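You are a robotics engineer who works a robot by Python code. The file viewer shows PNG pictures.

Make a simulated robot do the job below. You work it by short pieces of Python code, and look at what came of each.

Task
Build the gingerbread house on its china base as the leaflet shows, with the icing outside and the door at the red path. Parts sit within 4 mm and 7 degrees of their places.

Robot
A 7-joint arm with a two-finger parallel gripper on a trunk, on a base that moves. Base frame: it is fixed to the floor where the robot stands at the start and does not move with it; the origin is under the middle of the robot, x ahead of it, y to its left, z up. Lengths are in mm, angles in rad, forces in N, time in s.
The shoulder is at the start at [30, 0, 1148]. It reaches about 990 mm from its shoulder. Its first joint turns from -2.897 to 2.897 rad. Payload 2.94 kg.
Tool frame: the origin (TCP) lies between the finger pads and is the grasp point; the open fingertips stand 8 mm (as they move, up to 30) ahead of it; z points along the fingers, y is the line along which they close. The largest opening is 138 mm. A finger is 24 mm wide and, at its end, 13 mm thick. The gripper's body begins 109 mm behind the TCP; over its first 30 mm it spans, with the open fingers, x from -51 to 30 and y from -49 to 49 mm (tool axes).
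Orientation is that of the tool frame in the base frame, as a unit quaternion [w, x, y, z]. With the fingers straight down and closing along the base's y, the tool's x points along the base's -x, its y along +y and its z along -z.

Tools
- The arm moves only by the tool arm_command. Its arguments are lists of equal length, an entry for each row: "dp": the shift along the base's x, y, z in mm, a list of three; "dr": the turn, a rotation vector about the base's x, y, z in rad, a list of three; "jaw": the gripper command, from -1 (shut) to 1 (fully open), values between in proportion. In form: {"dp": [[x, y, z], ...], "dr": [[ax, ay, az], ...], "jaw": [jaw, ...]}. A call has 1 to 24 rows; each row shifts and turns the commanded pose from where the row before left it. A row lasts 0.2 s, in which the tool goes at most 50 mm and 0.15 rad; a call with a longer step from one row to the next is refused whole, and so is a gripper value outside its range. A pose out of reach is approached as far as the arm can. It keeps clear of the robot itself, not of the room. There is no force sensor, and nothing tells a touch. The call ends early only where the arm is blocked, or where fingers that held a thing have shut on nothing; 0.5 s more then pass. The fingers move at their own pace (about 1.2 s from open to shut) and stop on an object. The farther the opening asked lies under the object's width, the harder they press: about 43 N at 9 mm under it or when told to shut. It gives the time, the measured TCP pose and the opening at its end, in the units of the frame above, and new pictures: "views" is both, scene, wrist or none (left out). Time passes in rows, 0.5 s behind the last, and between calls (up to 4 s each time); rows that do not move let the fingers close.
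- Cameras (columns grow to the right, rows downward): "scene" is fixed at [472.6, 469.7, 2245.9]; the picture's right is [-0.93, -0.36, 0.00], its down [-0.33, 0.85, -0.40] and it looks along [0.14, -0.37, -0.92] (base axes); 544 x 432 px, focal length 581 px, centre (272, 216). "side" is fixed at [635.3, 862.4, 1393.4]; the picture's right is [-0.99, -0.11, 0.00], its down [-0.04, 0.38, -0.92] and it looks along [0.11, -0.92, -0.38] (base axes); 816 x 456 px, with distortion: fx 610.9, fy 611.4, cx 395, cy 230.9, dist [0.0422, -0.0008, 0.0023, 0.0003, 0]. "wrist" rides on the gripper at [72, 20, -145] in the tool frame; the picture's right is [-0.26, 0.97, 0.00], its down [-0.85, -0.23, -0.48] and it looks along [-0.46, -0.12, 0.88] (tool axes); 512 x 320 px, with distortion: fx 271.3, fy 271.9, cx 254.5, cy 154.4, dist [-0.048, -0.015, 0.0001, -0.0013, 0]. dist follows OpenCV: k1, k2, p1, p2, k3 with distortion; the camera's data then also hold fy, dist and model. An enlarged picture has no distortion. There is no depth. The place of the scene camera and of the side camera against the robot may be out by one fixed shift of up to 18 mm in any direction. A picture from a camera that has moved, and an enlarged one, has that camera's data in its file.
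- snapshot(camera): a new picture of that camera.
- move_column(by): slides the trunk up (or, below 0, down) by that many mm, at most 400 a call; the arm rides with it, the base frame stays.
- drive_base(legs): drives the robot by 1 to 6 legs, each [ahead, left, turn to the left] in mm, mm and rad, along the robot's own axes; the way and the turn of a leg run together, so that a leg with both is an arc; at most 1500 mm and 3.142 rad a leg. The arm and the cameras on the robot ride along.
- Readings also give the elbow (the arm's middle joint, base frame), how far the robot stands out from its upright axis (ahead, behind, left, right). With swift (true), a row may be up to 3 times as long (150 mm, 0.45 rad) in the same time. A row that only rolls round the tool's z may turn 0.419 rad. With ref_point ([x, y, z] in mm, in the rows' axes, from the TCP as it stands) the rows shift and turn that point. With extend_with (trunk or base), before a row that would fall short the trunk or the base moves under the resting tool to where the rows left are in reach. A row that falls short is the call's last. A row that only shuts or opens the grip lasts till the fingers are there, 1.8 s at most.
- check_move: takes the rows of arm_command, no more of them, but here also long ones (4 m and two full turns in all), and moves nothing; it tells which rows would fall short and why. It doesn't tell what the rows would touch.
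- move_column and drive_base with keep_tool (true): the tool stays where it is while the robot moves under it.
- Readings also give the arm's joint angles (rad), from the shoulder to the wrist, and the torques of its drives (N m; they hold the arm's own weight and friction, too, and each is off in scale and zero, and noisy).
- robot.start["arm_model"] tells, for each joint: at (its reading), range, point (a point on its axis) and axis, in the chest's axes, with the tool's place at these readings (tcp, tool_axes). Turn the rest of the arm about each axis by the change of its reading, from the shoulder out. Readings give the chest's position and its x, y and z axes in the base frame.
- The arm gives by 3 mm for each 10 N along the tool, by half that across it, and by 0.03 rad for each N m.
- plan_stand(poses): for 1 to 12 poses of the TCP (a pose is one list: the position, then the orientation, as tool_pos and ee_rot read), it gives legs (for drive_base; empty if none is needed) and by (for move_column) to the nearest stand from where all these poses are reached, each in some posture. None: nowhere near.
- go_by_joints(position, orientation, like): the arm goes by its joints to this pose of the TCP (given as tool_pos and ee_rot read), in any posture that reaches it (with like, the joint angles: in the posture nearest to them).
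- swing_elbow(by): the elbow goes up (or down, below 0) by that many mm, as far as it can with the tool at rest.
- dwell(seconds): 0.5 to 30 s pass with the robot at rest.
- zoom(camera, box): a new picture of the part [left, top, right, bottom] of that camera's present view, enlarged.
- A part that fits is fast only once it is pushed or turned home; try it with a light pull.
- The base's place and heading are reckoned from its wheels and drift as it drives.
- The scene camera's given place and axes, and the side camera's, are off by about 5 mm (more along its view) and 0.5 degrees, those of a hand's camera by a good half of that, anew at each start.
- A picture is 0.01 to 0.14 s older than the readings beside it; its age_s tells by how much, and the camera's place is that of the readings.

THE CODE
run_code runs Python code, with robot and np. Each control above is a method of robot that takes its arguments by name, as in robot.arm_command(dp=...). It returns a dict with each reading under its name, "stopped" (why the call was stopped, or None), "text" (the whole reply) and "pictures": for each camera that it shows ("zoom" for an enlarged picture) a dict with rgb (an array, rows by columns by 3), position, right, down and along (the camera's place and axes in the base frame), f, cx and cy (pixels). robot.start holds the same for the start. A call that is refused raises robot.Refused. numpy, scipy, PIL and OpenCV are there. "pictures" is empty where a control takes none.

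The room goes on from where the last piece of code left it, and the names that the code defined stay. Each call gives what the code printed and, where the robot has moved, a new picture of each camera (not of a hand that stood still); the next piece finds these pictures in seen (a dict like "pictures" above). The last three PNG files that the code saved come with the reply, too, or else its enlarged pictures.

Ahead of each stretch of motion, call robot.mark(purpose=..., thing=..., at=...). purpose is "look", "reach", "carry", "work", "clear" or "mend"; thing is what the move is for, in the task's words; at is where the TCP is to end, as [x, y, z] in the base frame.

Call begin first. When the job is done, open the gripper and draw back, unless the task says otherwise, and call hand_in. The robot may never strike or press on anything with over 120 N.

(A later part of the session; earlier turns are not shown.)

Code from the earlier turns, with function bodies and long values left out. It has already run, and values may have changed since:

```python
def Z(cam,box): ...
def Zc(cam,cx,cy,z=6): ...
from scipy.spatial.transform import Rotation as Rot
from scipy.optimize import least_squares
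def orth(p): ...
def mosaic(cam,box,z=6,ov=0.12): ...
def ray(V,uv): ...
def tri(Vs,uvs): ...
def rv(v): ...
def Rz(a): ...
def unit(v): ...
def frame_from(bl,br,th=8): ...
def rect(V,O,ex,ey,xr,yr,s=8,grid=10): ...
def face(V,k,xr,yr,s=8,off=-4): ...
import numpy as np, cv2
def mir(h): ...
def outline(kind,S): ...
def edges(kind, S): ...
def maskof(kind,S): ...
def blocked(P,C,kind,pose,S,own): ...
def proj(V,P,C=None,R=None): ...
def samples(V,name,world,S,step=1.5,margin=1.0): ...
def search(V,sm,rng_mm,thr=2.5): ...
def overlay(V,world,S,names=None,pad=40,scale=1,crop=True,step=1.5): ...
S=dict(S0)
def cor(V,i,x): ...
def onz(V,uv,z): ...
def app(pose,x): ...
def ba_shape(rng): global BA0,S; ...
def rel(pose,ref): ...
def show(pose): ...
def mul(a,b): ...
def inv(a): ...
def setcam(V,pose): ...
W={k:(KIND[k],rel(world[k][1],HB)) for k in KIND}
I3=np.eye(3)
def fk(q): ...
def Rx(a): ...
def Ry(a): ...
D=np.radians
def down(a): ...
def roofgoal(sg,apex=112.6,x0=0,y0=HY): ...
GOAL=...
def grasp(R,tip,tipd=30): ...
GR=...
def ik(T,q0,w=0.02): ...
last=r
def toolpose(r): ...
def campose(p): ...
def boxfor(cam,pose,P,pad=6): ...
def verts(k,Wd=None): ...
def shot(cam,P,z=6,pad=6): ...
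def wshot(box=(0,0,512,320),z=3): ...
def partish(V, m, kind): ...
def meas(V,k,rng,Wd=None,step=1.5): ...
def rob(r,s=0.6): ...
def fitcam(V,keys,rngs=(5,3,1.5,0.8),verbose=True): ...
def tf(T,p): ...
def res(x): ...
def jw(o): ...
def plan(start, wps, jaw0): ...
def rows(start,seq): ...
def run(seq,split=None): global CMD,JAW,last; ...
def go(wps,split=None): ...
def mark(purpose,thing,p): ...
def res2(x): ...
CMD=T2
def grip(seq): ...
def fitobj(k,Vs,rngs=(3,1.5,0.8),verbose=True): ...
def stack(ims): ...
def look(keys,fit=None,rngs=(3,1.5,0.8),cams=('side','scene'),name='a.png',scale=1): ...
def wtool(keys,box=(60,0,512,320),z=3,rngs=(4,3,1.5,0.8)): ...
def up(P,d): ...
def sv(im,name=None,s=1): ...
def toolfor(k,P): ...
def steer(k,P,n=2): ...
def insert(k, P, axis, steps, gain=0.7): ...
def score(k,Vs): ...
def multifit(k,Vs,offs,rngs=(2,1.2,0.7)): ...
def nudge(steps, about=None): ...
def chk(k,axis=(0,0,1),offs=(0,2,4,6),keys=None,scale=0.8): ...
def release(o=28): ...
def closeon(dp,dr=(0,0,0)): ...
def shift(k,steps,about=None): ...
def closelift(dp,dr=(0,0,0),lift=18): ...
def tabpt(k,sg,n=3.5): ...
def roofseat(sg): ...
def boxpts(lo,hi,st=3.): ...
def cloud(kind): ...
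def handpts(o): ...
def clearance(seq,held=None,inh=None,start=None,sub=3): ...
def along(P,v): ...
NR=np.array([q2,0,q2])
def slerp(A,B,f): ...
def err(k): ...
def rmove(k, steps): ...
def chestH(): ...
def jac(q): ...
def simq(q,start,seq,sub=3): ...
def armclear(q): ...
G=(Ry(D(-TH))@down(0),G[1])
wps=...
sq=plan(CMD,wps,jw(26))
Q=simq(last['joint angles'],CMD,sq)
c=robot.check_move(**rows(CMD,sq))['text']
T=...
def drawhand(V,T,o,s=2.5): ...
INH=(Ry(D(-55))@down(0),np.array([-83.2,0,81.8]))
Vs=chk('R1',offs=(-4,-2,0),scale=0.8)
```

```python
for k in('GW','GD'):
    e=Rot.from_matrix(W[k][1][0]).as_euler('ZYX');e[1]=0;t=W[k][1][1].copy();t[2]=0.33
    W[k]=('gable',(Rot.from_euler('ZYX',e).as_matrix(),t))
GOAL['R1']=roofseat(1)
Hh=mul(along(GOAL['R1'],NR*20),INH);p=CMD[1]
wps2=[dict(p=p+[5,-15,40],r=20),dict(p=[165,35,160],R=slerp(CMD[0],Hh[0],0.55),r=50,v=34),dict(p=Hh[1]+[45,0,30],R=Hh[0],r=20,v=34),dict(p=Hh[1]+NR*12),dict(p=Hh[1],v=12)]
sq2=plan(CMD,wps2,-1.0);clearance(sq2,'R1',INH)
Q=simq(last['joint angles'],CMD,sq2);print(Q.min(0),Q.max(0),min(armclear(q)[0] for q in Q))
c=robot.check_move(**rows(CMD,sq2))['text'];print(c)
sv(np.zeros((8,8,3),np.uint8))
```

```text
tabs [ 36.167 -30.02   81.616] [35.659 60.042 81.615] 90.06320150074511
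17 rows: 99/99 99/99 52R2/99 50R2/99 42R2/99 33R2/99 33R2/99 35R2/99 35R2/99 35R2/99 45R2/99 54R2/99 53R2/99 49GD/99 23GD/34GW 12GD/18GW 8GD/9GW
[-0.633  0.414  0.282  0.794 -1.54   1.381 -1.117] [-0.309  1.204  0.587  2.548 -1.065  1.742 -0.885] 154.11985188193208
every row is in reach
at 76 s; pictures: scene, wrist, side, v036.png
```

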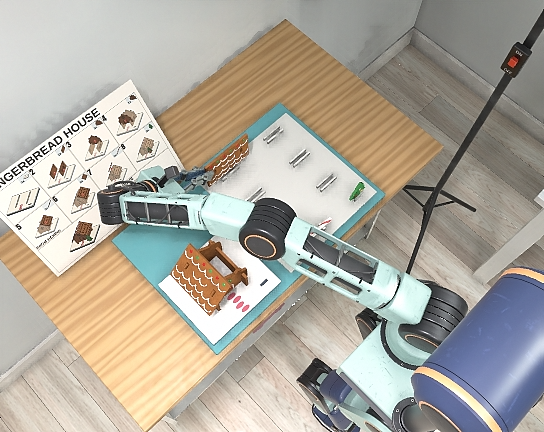

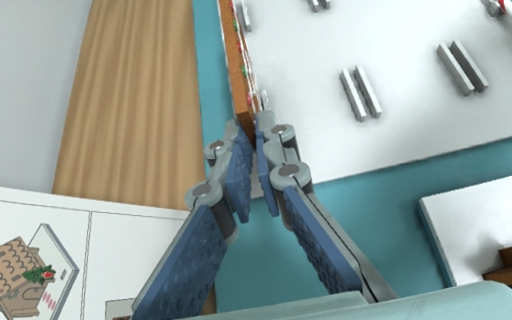

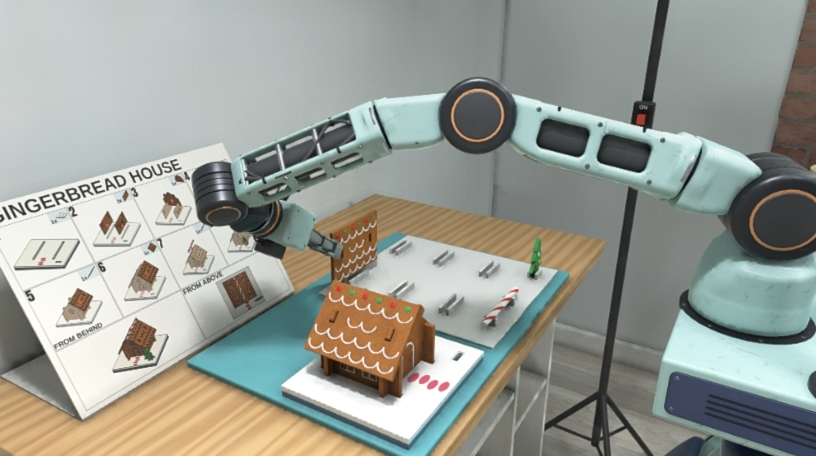

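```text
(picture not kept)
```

```python
wps2[2]['p']=Hh[1]+[28,0,30];wps2[1]['p']=[158,35,160]
sq2=plan(CMD,wps2,-1.0);clearance(sq2,'R1',INH)
run(sq2)
W['R1']=('roof',along(GOAL['R1'],NR*20))
Vs=chk('R1',NR,(-4,-2,0,2),keys=['R1','R2'],scale=1);hs=err('R1')
```

```text
17 rows: 99/99 99/99 52R2/99 50R2/99 42R2/99 31R2/99 31R2/99 32R2/99 32R2/99 31R2/99 36R2/99 47R2/99 45R2/99 44GD/57GD 23GD/34GW 12GD/18GW 8GD/9GW
17 rows; stopped None opening 6.9 q [-0.648  0.571  0.567  2.428 -1.513  1.45  -1.096] tq [ -0.02 -17.13   1.93  -3.01  -0.28   2.25   0.02]
  cmd  [ 30.62 -68.3  115.66]  ypr(z,y,x) [135.6  -35.4  119.84]
  read [ 29.91 -69.91 117.82]  ypr(z,y,x) [135.25 -35.23 120.19] chest [248.5, 124.2, 1147.8]
R1 [86.52 15.37 56.57]  ypr(z,y,x) [ 90.45   0.27 -44.73] [side n=478 med=0.28 in=0.96] [scene n=744 med=0.17 in=0.99]
R2 [-75.01  15.36  43.69]  ypr(z,y,x) [-89.81  -0.02 -45.06] [side n=728 med=0.35 in=0.79] [scene n=713 med=0.14 in=0.98]
holes off (along, -normal, upslope): [[0.16, -18.56, 0.25], [0.16, -18.11, 0.09]] rot deg (x,y,z) [0.27 0.1  0.28]
at 80 s; pictures: scene, wrist, side, v037.png
```

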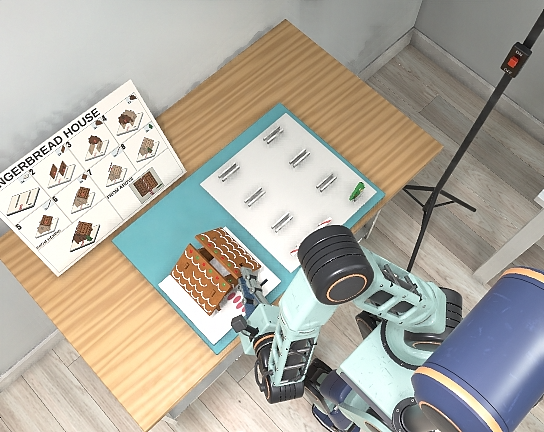

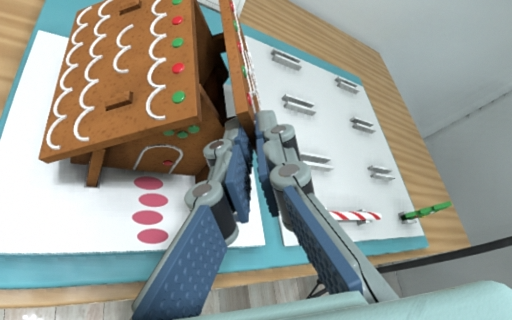

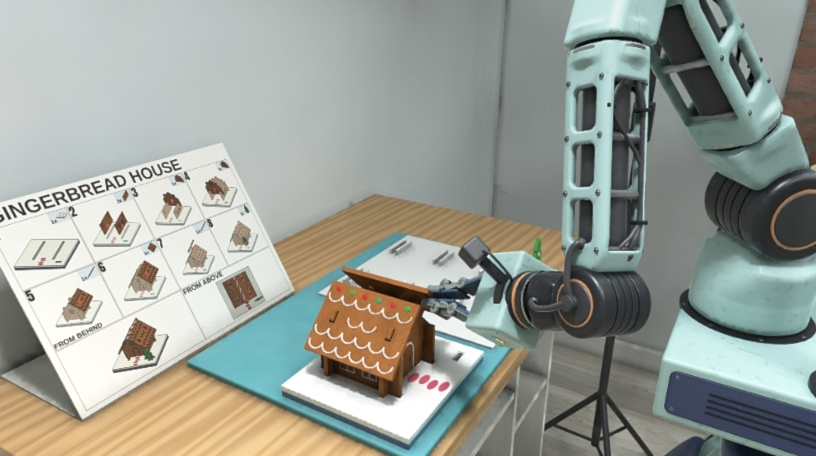

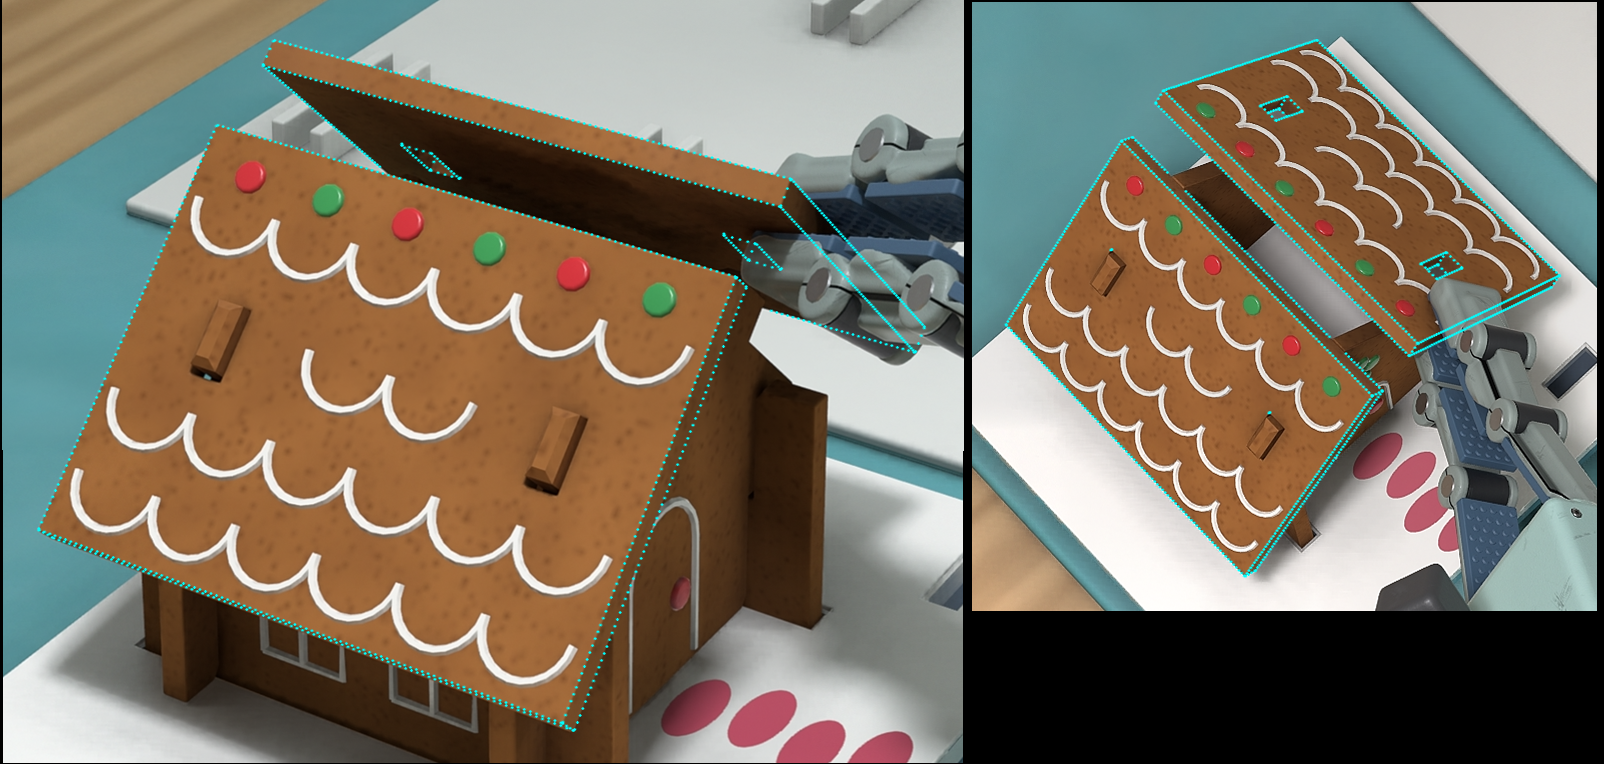

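```python
rmove('R1',[(-0.1,4.5,-0.3),(0,2.7,0),(0,2.3,0)])
Vs=chk('R1',NR,(0,2),keys=['R1','R2'],scale=0.6);hs=err('R1')
```

```text
3 rows; stopped None opening 6.9 q [-0.665  0.604  0.562  2.405 -1.515  1.463 -1.086] tq [ -0.5  -17.12   1.64  -3.27  -0.15   2.4   -0.01]
  cmd  [ 24.12 -68.44 108.73]  ypr(z,y,x) [135.6  -35.4  119.84]
  read [ 22.55 -69.19 108.92]  ypr(z,y,x) [135.31 -35.05 120.1 ] chest [248.7, 124.4, 1147.8]
R1 [79.51 14.86 49.24]  ypr(z,y,x) [ 90.44   0.3  -44.75] [side n=364 med=0.31 in=0.98] [scene n=723 med=0.15 in=0.99]
R2 [-75.01  15.36  43.69]  ypr(z,y,x) [-89.81  -0.03 -45.06] [side n=737 med=0.37 in=0.79] [scene n=712 med=0.13 in=0.98]
holes off (along, -normal, upslope): [[-0.29, -8.39, 0.05], [-0.29, -7.94, -0.15]] rot deg (x,y,z) [0.25 0.13 0.29]
at 81 s; pictures: scene, wrist, side, v038.png
```

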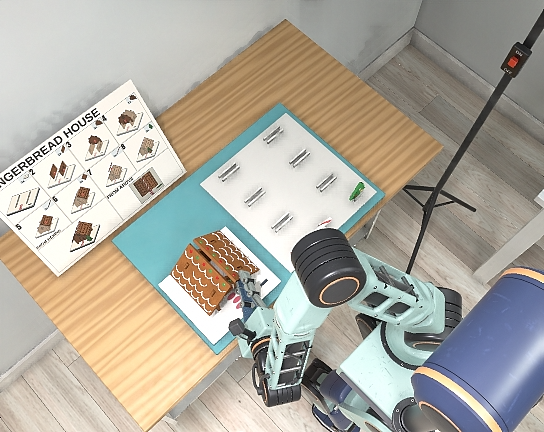

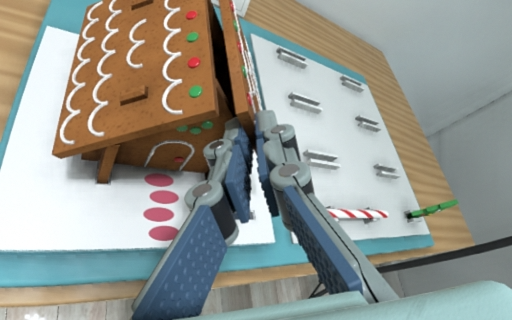

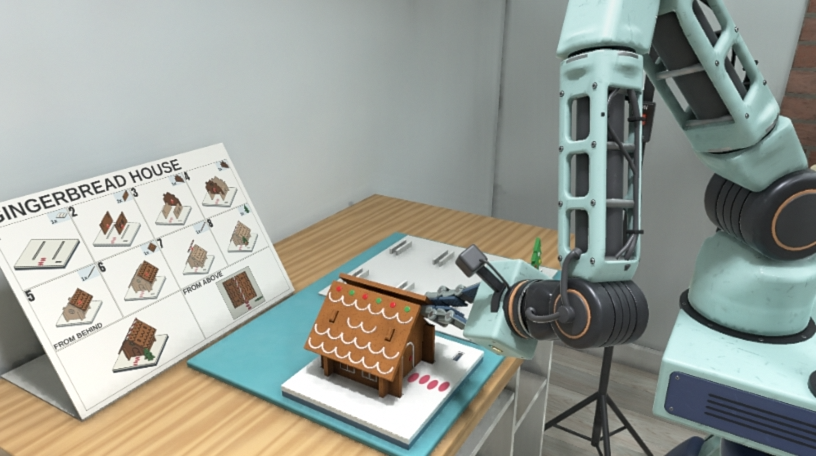

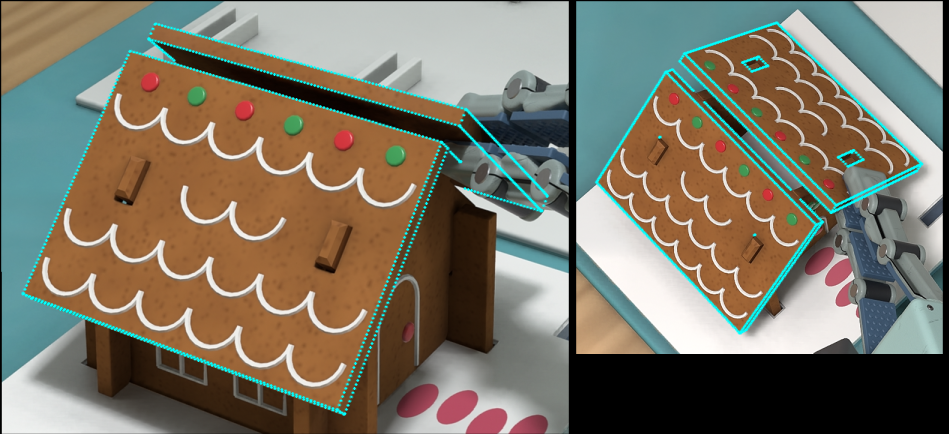

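```python
rmove('R1',[(0.3,3,-0.3),(0,2.8,0),(0,2.0,0)])
Vs=chk('R1',NR,(0,2,4),keys=['R1','R2'],scale=1);hs=err('R1')
```

```text
3 rows; stopped None opening 6.9 q [-0.675  0.627  0.555  2.391 -1.52   1.471 -1.075] tq [ -0.5  -15.51   1.51  -2.61   0.07   1.78   0.05]
  cmd  [ 18.81 -68.17 103.01]  ypr(z,y,x) [135.6  -35.4  119.84]
  read [ 18.58 -68.9  103.12]  ypr(z,y,x) [135.25 -35.23 120.19] chest [248.5, 124.4, 1147.9]
R1 [75.31 15.29 44.2 ]  ypr(z,y,x) [ 90.49   0.16 -44.71] [side n=204 med=0.13 in=0.98] [scene n=654 med=0.15 in=0.99]
R2 [-75.01  15.32  43.7 ]  ypr(z,y,x) [-89.82  -0.03 -45.04] [side n=738 med=0.33 in=0.79] [scene n=712 med=0.14 in=0.95]
holes off (along, -normal, upslope): [[0.04, -1.85, -0.65], [0.04, -1.49, -0.64]] rot deg (x,y,z) [ 0.29 -0.    0.23]
at 82 s; pictures: scene, wrist, side, v039.png
```

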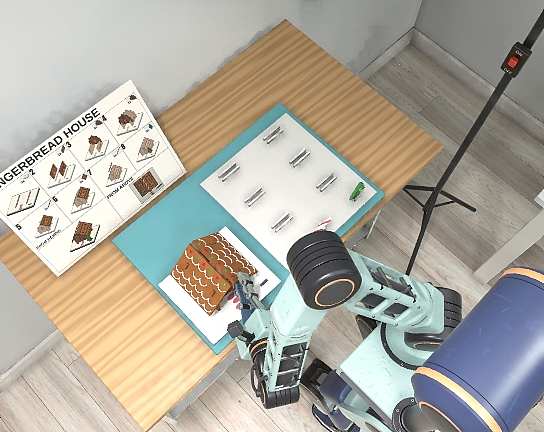

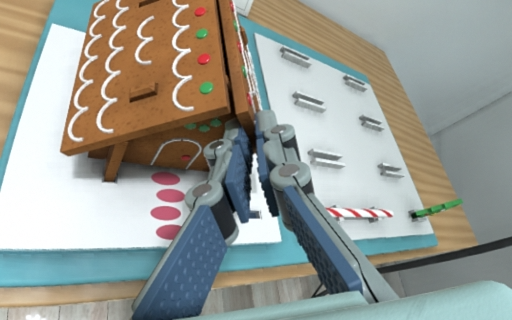

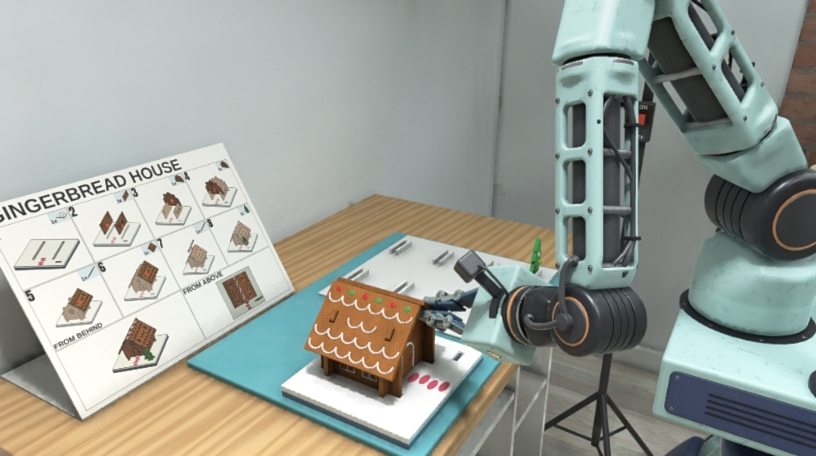

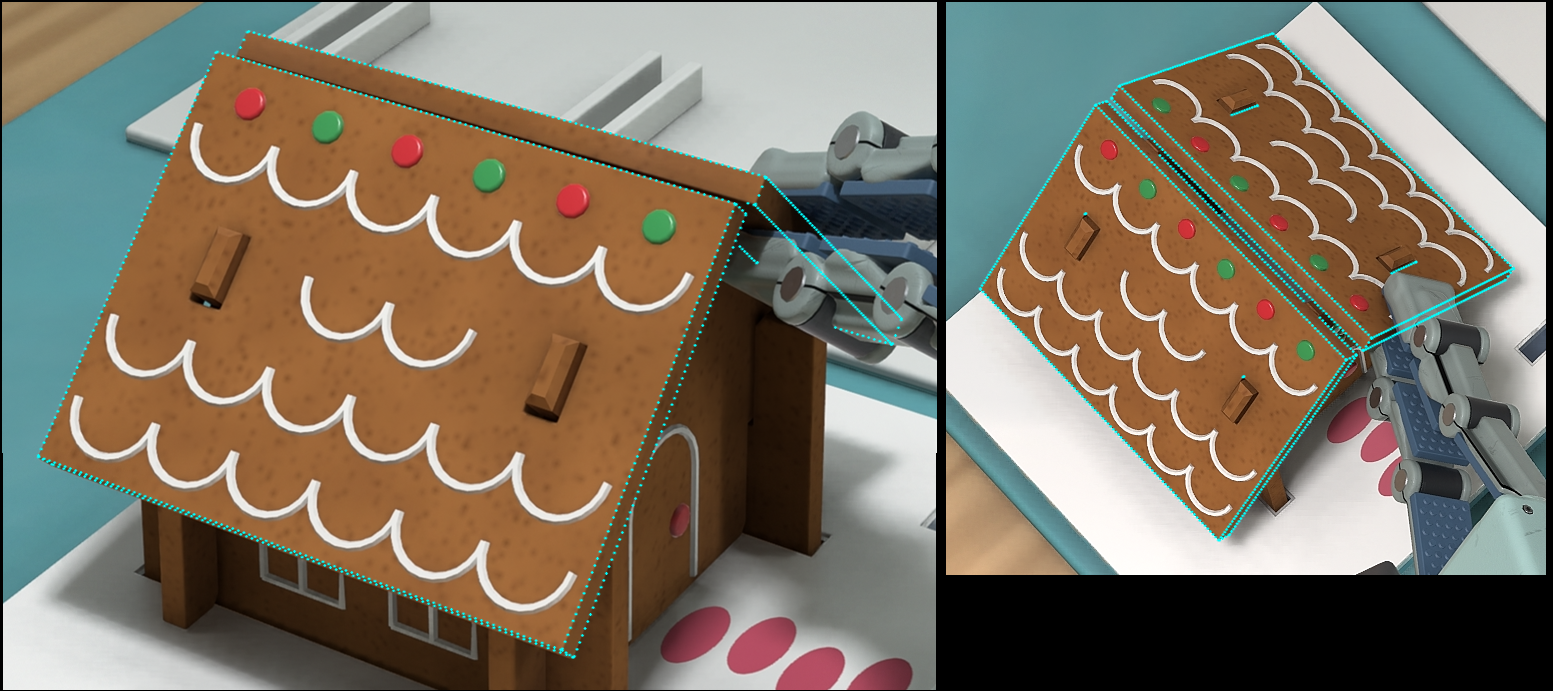

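```python
rmove('R1',[(0,1.1,0.6)])
Vs=chk('R1',NR,(-1,0,1),keys=['R1','R2'],scale=0.6);hs=err('R1')
```

```text
1 rows; stopped None opening 6.9 q [-0.679  0.634  0.555  2.386 -1.517  1.475 -1.075] tq [ -1.1  -16.59   2.18  -3.37  -0.18   2.09   0.03]
  cmd  [ 17.61 -68.17 102.65]  ypr(z,y,x) [135.6  -35.4  119.84]
  read [ 16.73 -69.19 103.32]  ypr(z,y,x) [135.32 -35.22 120.01] chest [248.5, 124.2, 1147.8]
R1 [74.57 15.11 43.35]  ypr(z,y,x) [ 90.33   0.11 -44.81] [side n=202 med=0.10 in=0.97] [scene n=616 med=0.18 in=0.99]
R2 [-74.98  15.06  43.7 ]  ypr(z,y,x) [-89.77  -0.01 -45.03] [side n=747 med=0.33 in=0.80] [scene n=712 med=0.13 in=0.93]
holes off (along, -normal, upslope): [[-0.05, -0.52, -0.67], [-0.05, -0.4, -0.79]] rot deg (x,y,z) [0.19 0.07 0.07]
at 82 s; pictures: scene, wrist, side, v040.png
```

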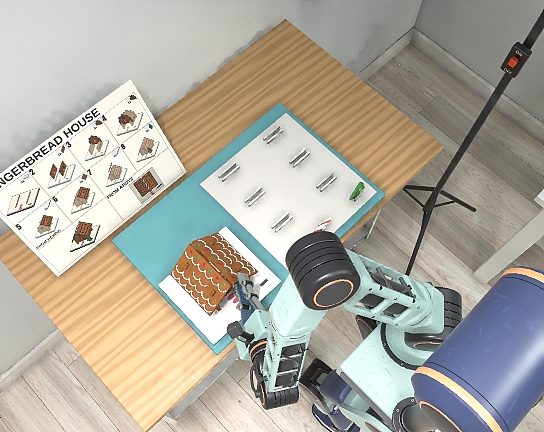

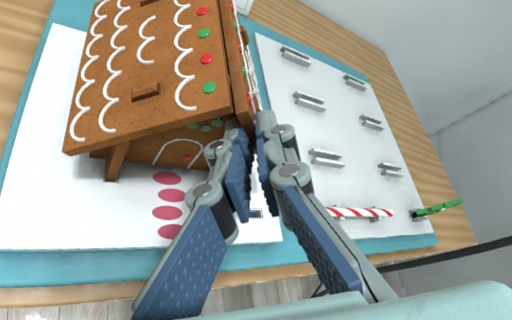

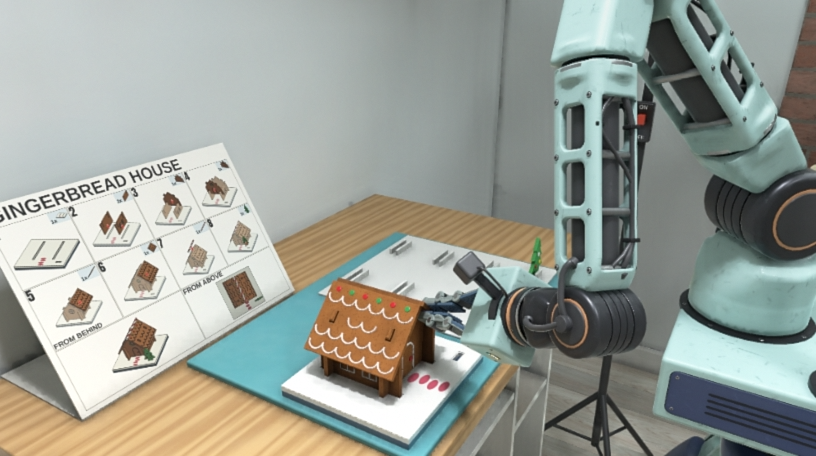

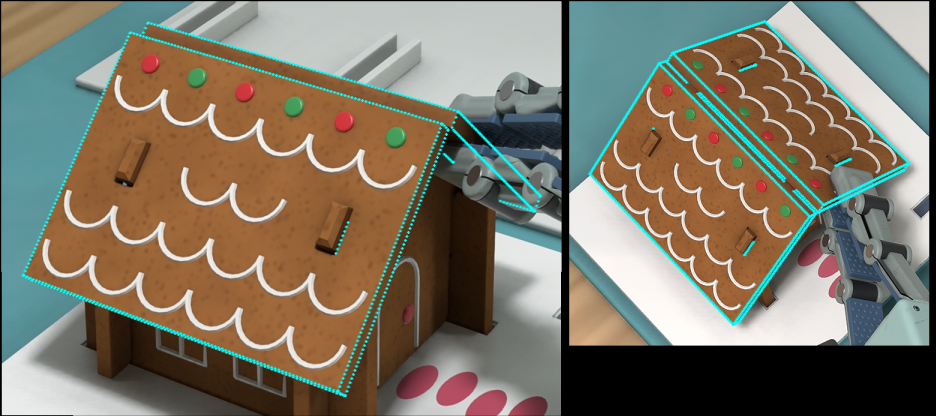

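```python
W['candy']=(W['candy'][0],(I3,np.array([245.0,-70.05,2.7])))
G=grasp(down(0),(245.5,-69.5,2.7-3.5))
Gh=(G[0],G[1]+[0,0,3])
out=np.array([0,-1.,0])*0.5-CMD[0][:,2]*0.5
wps=[dict(p=CMD[1]+out*26,v=16),dict(p=CMD[1]+out*40+[0,0,5],R=slerp(CMD[0],G[0],0.05),r=8),dict(p=[90,-125,110],R=slerp(CMD[0],G[0],0.5),r=40),dict(p=Gh[1]+[0,0,35],R=G[0],r=20),dict(p=Gh[1],v=20,o=28)]
sq=plan(CMD,wps,jw(22));clearance(sq)
Q=simq(last['joint angles'],CMD,sq);print(Q.min(0),Q.max(0),Q[-1],min(armclear(q)[0] for q in Q))
print(robot.check_move(**rows(CMD,sq[-24:]))['text']);sv(np.zeros((8,8,3),np.uint8))
```

```text
20 rows: 6R1 7R1 11R1 18R1 20R1 22R1 27R1 33R1 40R1 46R1 52R1 56R1 99 48candy 42candy 37candy 32candy 25candy 9candy 8candy
[-0.718  0.141  0.308  2.311 -1.497  0.52  -1.545] [ 0.424  0.627  0.651  2.406 -0.138  1.502 -0.862] [ 0.401  0.321  0.308  2.323 -0.194  0.52  -1.504] 248.36220986517418
every row is in reach
at 82 s; pictures: scene, wrist, side, v041.png
```

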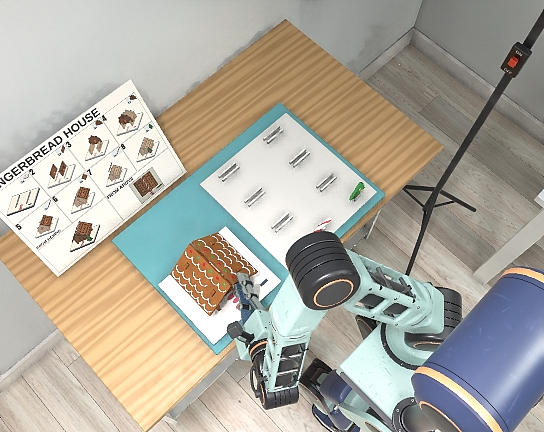

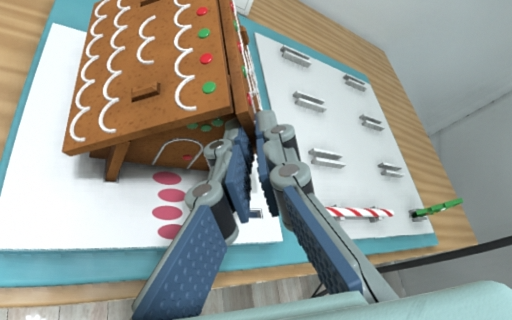

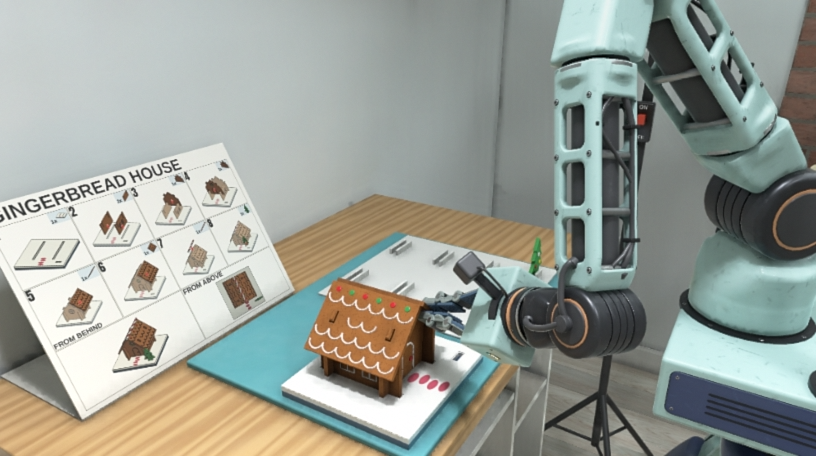

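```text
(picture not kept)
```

```python
mark('clear','second roof panel',CMD[1]);run(release(22))
mark('reach','candy stick',G[1]);go(wps)
Vs=look(['R1','R2'],rngs=(2,1.2,0.7),scale=0.7);err('R1');err('R2')
Pc=np.array([[170,-110,-10],[320,-30,-10],[170,-110,100],[320,-30,100],[170,-30,100],[320,-110,-10]])
Vc=[shot(c,Pc) for c in('side','scene')]
sv(stack([drawhand(V_,CMD,last['opening']) for V_ in Vc]))
```

```text
1 rows; stopped None opening 21.9 q [-0.679  0.634  0.555  2.384 -1.517  1.475 -1.075] tq [ -0.08 -17.78   1.97  -2.51  -0.22   1.98   0.02]
  cmd  [ 17.61 -68.17 102.65]  ypr(z,y,x) [135.6  -35.4  119.84]
  read [ 16.64 -69.23 103.22]  ypr(z,y,x) [135.32 -35.22 120.01] chest [248.5, 124.3, 1147.8]
20 rows; stopped None opening 27.9 q [ 0.384  0.318  0.288  2.323 -0.168  0.518 -1.525] tq [ -0.55 -14.89   1.07  -5.8    0.01  -0.14   0.02]
  cmd  [245.5 -69.5  32.2]  ypr(z,y,x) [  0.   0. 180.]
  read [244.76 -68.79  32.51]  ypr(z,y,x) [  -0.33    0.29 -179.82] chest [248.5, 124.4, 1147.8]
R1 [74.52 15.17 43.25]  ypr(z,y,x) [ 90.2   -0.04 -44.87] [side n=383 med=0.23 in=0.99] [scene n=593 med=0.16 in=0.99]
R2 [-74.98  15.24  43.68]  ypr(z,y,x) [-89.71  -0.02 -45.17] [side n=733 med=0.44 in=0.78] [scene n=595 med=0.21 in=0.97]
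holes off (along, -normal, upslope): [[0.0, -0.21, -0.73], [0.0, -0.38, -0.82]] rot deg (x,y,z) [ 0.13  0.06 -0.11]
holes off (along, -normal, upslope): [[-0.69, -0.08, -0.37], [-0.69, -0.16, -0.33]] rot deg (x,y,z) [-0.17 -0.03 -0.05]
at 87 s; pictures: scene, wrist, side, v042.png, v043.png
```

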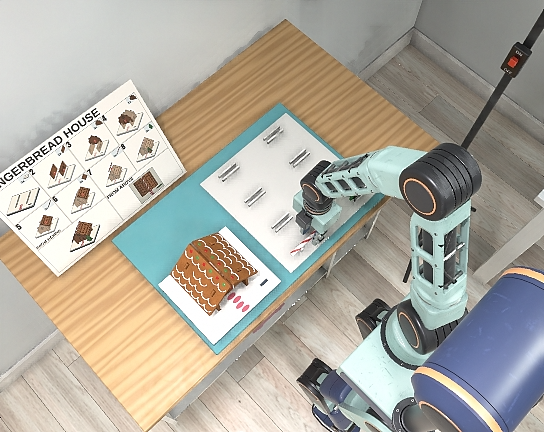

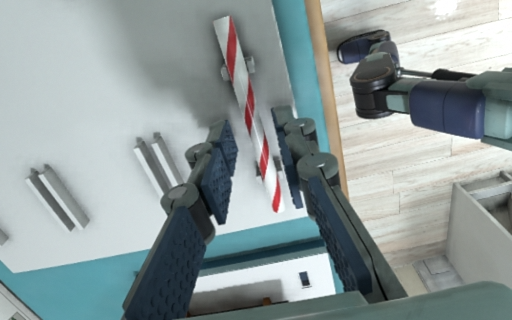

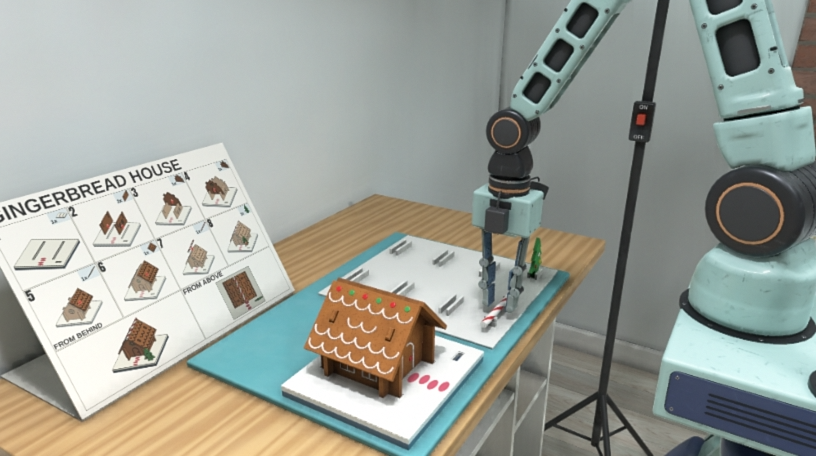

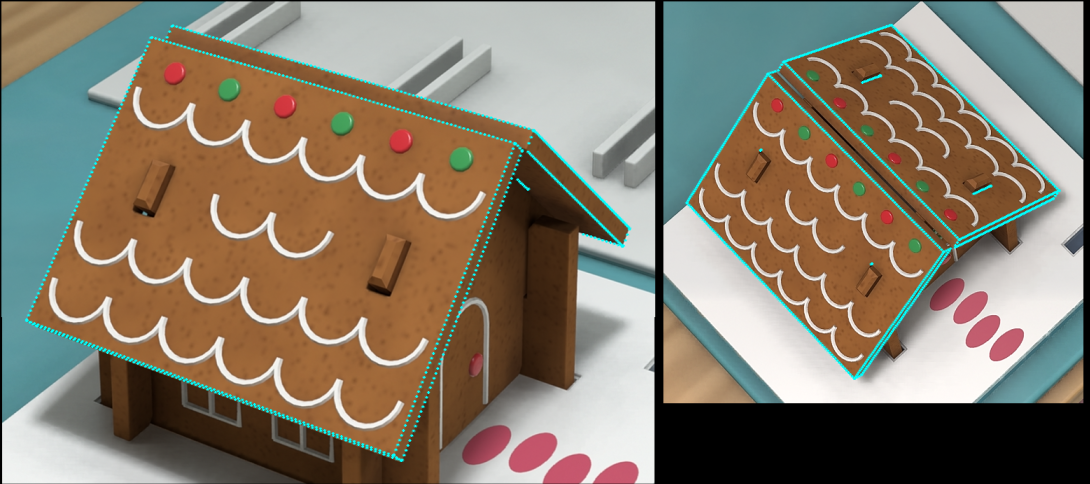

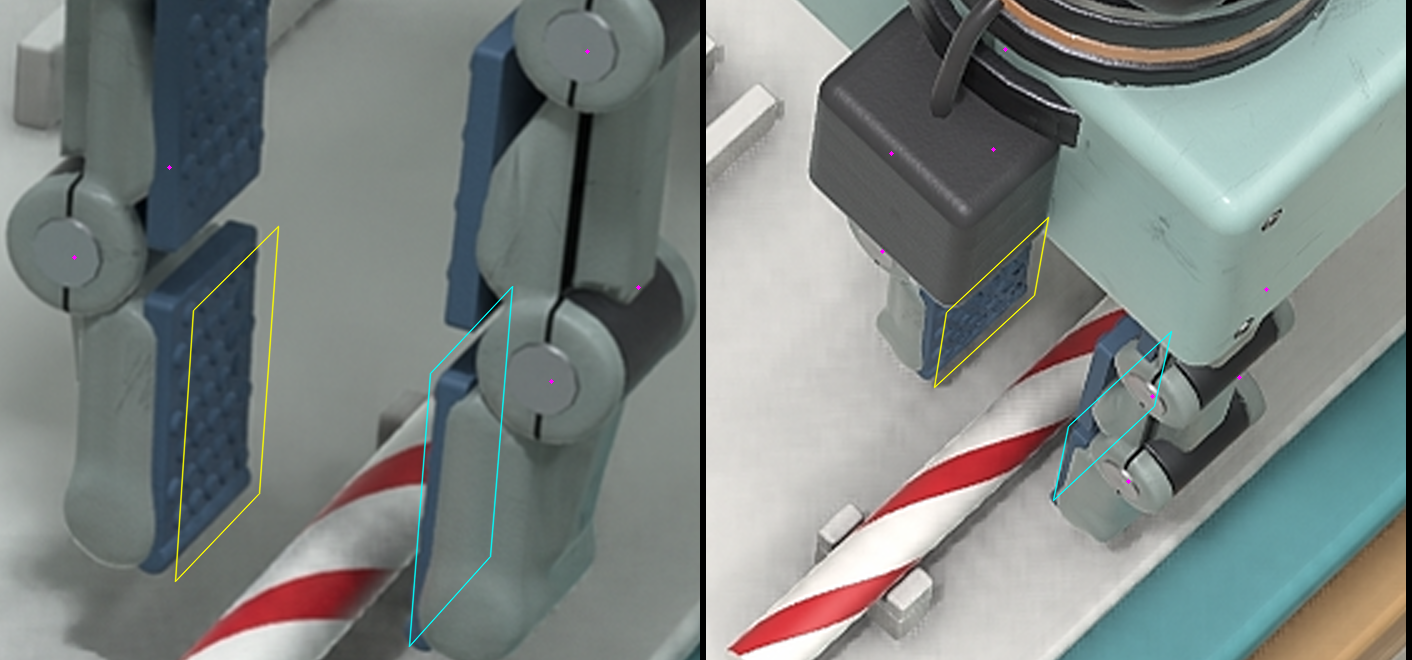

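```python
p=CMD[1]+[0,-1.3,-3.5]
run([(CMD[0],p,jw(22)),(CMD[0],p,-1.0)])
assert 8<last['opening']<13
# seat of the stick: 5.5 mm from both top end faces
def seatpt(y):
    A_=[];b_=[]
    for k in('R1','R2'):
        R,t=W[k][1];n=R[:,2];A_.append(n);b_.append(n@t+101.6+5.5)
    return np.linalg.solve(np.array(A_+[[0,1,0]]),b_+[y])
c0,c1=seatpt(-54.7),seatpt(85.3);print(c0,c1)
cy=np.degrees(np.arctan2(-(c1-c0)[0],(c1-c0)[1]))
GOAL['candy']=(Rz(D(-90+cy)),(c0+c1)/2)
INH=(down(0),np.array([0.3,0,26.]))
H=mul(up(GOAL['candy'],9),INH);H=(H[0],H[1]+[0.8,-0.8,0])
mark('carry','candy stick',mul(GOAL['candy'],INH)[1])
wps=[dict(p=p+[0,0,14],v=12),dict(p=p+[-5,3,70],R=down(-6),r=30),dict(p=[110,-15,185],R=down(-65),r=40),dict(p=H[1]+[0,0,28],R=H[0],r=20),dict(p=H[1],v=12)]
sq=plan(CMD,wps,-1.0);clearance(sq,'candy',INH)
run(sq)
W['candy']=(W['candy'][0],up(GOAL['candy'],9))
def candyview(P):
    pts=tf(P,[[-85,-25,-25],[85,25,45],[-85,25,45],[85,-25,-25],[-85,25,-25],[85,-25,45]]);return [shot(c,pts) for c in('side','scene')]
Vc=candyview(W['candy'][1]);sv(stack([v['rgb'] for v in Vc]))
```

```text
2 rows; stopped None opening 10.9 q [ 0.38   0.325  0.284  2.33  -0.173  0.506 -1.52 ] tq [  0.02 -14.02   1.44  -5.56   0.14   0.06  -0.01]
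  cmd  [245.5 -70.8  28.7]  ypr(z,y,x) [  0.   0. 180.]
  read [245.02 -71.31  30.21]  ypr(z,y,x) [  -0.33    0.29 -179.82] chest [248.5, 124.3, 1147.9]
[  0.325 -54.7   120.215] [ -0.344  85.3   120.132]
17 rows: 54hA/99 55hA/99 99/99 99/99 99/99 99/99 99/99 99/99 99/99 99/99 99/99 57R1/52R1 37R1/37R1 34R2/32R1 27R2/26R1 16R2/14R2 8R2/6R2
17 rows; stopped None opening 10.9 q [-0.145  0.372  0.375  1.785 -0.162  1.012  0.588] tq [ -0.99 -17.72   1.67  -9.87   0.03  -0.16   0.05]
  cmd  [  0.79  14.2  155.17]  ypr(z,y,x) [-89.73   0.   180.  ]
  read [  0.49  13.27 155.02]  ypr(z,y,x) [ -89.96    0.25 -179.94] chest [249.0, 125.2, 1148.2]
at 92 s; pictures: scene, wrist, side, v044.png
```

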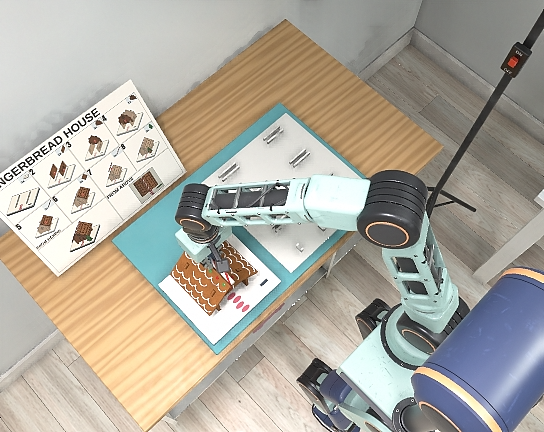

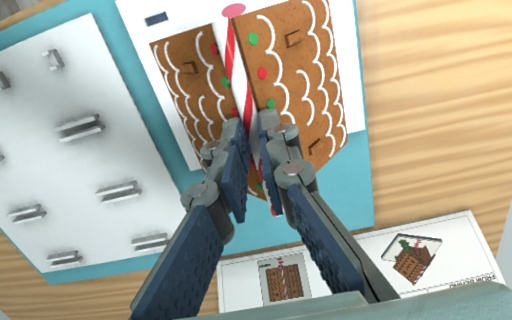

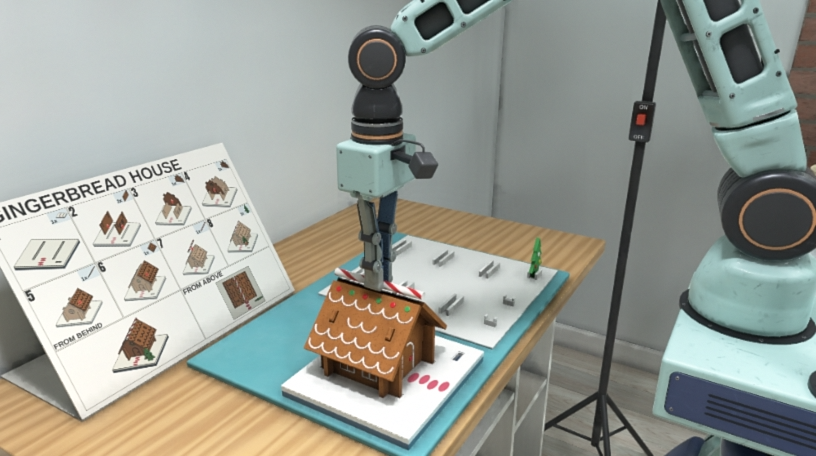

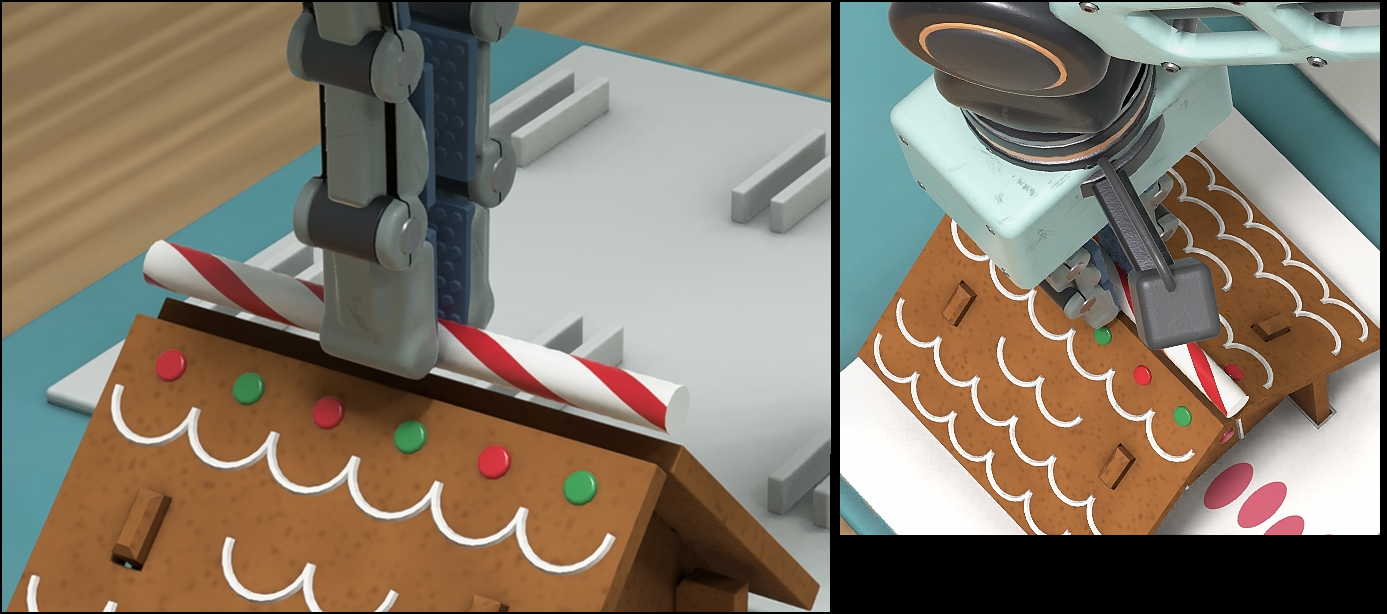

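```python
def cylsamples(V,P,r=5.5,L=70):
    R,t=P;c=(V['C']-t)@R;a0=np.arctan2(c[2],c[1]);da=np.arccos(r/np.hypot(c[1],c[2]));p=[];d=[]
    for a in(a0+da,a0-da):
        for x in np.arange(-L+2,L-1,1.5): p.append([x,r*np.cos(a),r*np.sin(a)]);d.append([1,0,0])
    for e in(-L,L):
        for a in np.arange(0,2*np.pi,0.15):
            if (c[0]-e)*e>0 or np.cos(a-a0)>0.1: p.append([e,r*np.cos(a),r*np.sin(a)]);d.append([0,-np.sin(a),np.cos(a)])
    p=np.array(p);Pw=tf(P,p);uv=proj(V,Pw);dd=proj(V,tf(P,p+0.1*np.array(d)))-uv;dd/=np.linalg.norm(dd,axis=1)[:,None]
    return dict(p=p,uv=uv,n=np.c_[-dd[:,1],dd[:,0]],sc=V['f']/((Pw-V['C'])@V['R'])[:,2])
def fitcandy(Vs):
    P=W['candy'][1]
    for rng in(3,2,1.2,0.7):
        ms=[(V,search(V,cylsamples(V,P),rng,5)) for V in Vs]
        f=lambda x:np.concatenate([((proj(V,tf(app(P,x),m['p']))-m['m'])*m['n']).sum(1) for V,m in ms]+[[x[3:]@P[0][:,0]*1e4]])
        s=least_squares(f,np.zeros(6),loss='cauchy',f_scale=max(0.6,rng*.6),x_scale=[1,1,1,.02,.02,.02]);r=f(s.x);P=app(P,s.x)
    W['candy']=(W['candy'][0],P);print('candy',show(P),len(r),np.median(np.abs(r)),'goal',show(GOAL['candy']));ims=[]
    for V in Vs:
        im=V['rgb'].copy()
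        for u in cylsamples(V,P)['uv']: cv2.circle(im,tuple(((u-.5)*16).astype(int).tolist()),10,(0,255,255),-1,cv2.LINE_AA,4)
        ims.append(im)
    sv(stack(ims))
fitcandy(Vc)
T,V=wtool(['R1','R2','base'],box=(110,0,400,240),z=3);print(show(rel(T,W['candy'][1])))
```

```text
candy [  1.61  14.67 128.11]  ypr(z,y,x) [-89.91  -0.08   0.  ] 346 0.2922472984493958 goal [ -0.01  15.3  120.17]  ypr(z,y,x) [-89.73   0.     0.  ]
cam fit n=579 med=0.12 inl=0.81
tool [ -1.24  14.15 154.8 ]  ypr(z,y,x) [ -89.87   -0.03 -179.13]
[ 0.55 -2.86 26.69]  ypr(z,y,x) [   0.04    0.05 -179.13]
at 92 s; pictures: v045.png
```

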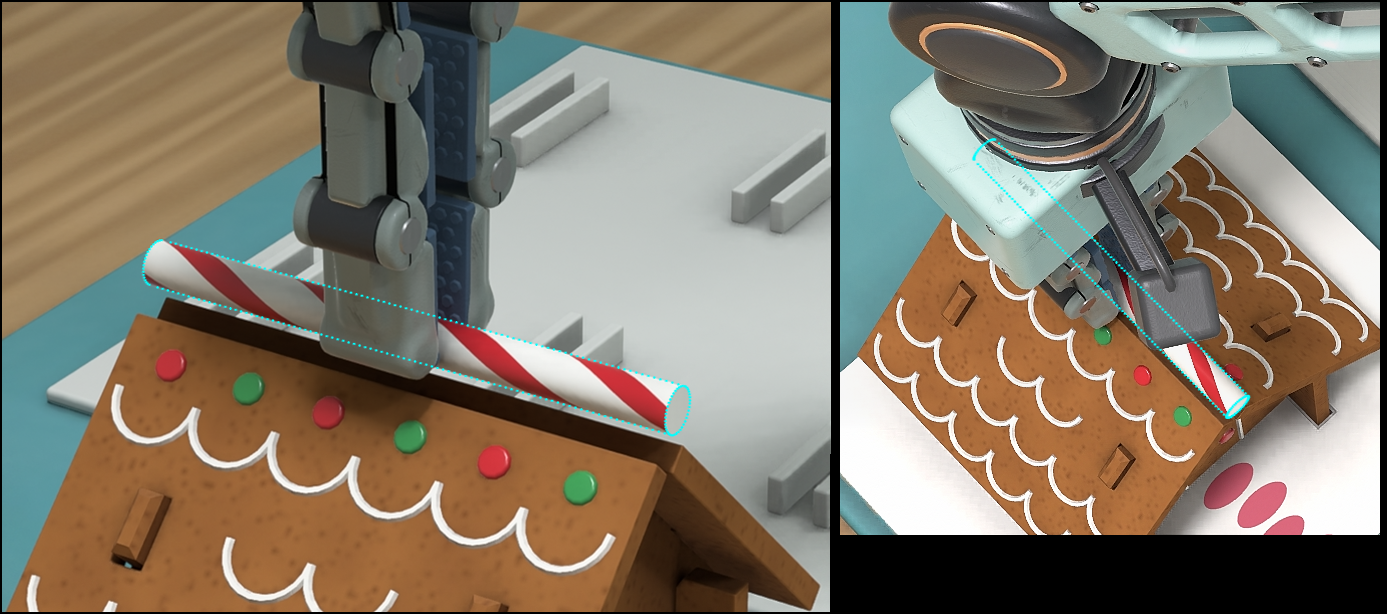

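```python
shift('candy',[(-1.4,0.5,-3.5),(0,0,-2.3)])
Vc=candyview(W['candy'][1]);fitcandy(Vc)
```

```text
2 rows; stopped None opening 10.9 q [-0.152  0.384  0.374  1.785 -0.168  1.002  0.597] tq [ -0.41 -19.12   1.71  -9.17   0.09  -0.13  -0.01]
  cmd  [ -0.61  14.7  149.37]  ypr(z,y,x) [-89.73   0.   180.  ]
  read [ -2.26  14.   150.12]  ypr(z,y,x) [ -89.96    0.25 -179.94] chest [249.0, 125.2, 1148.2]
candy [ -1.09  15.75 122.91]  ypr(z,y,x) [-89.95  -0.05   0.  ] 350 0.25318427046884107 goal [ -0.01  15.3  120.17]  ypr(z,y,x) [-89.73   0.     0.  ]
at 93 s; pictures: scene, wrist, side, v046.png
```

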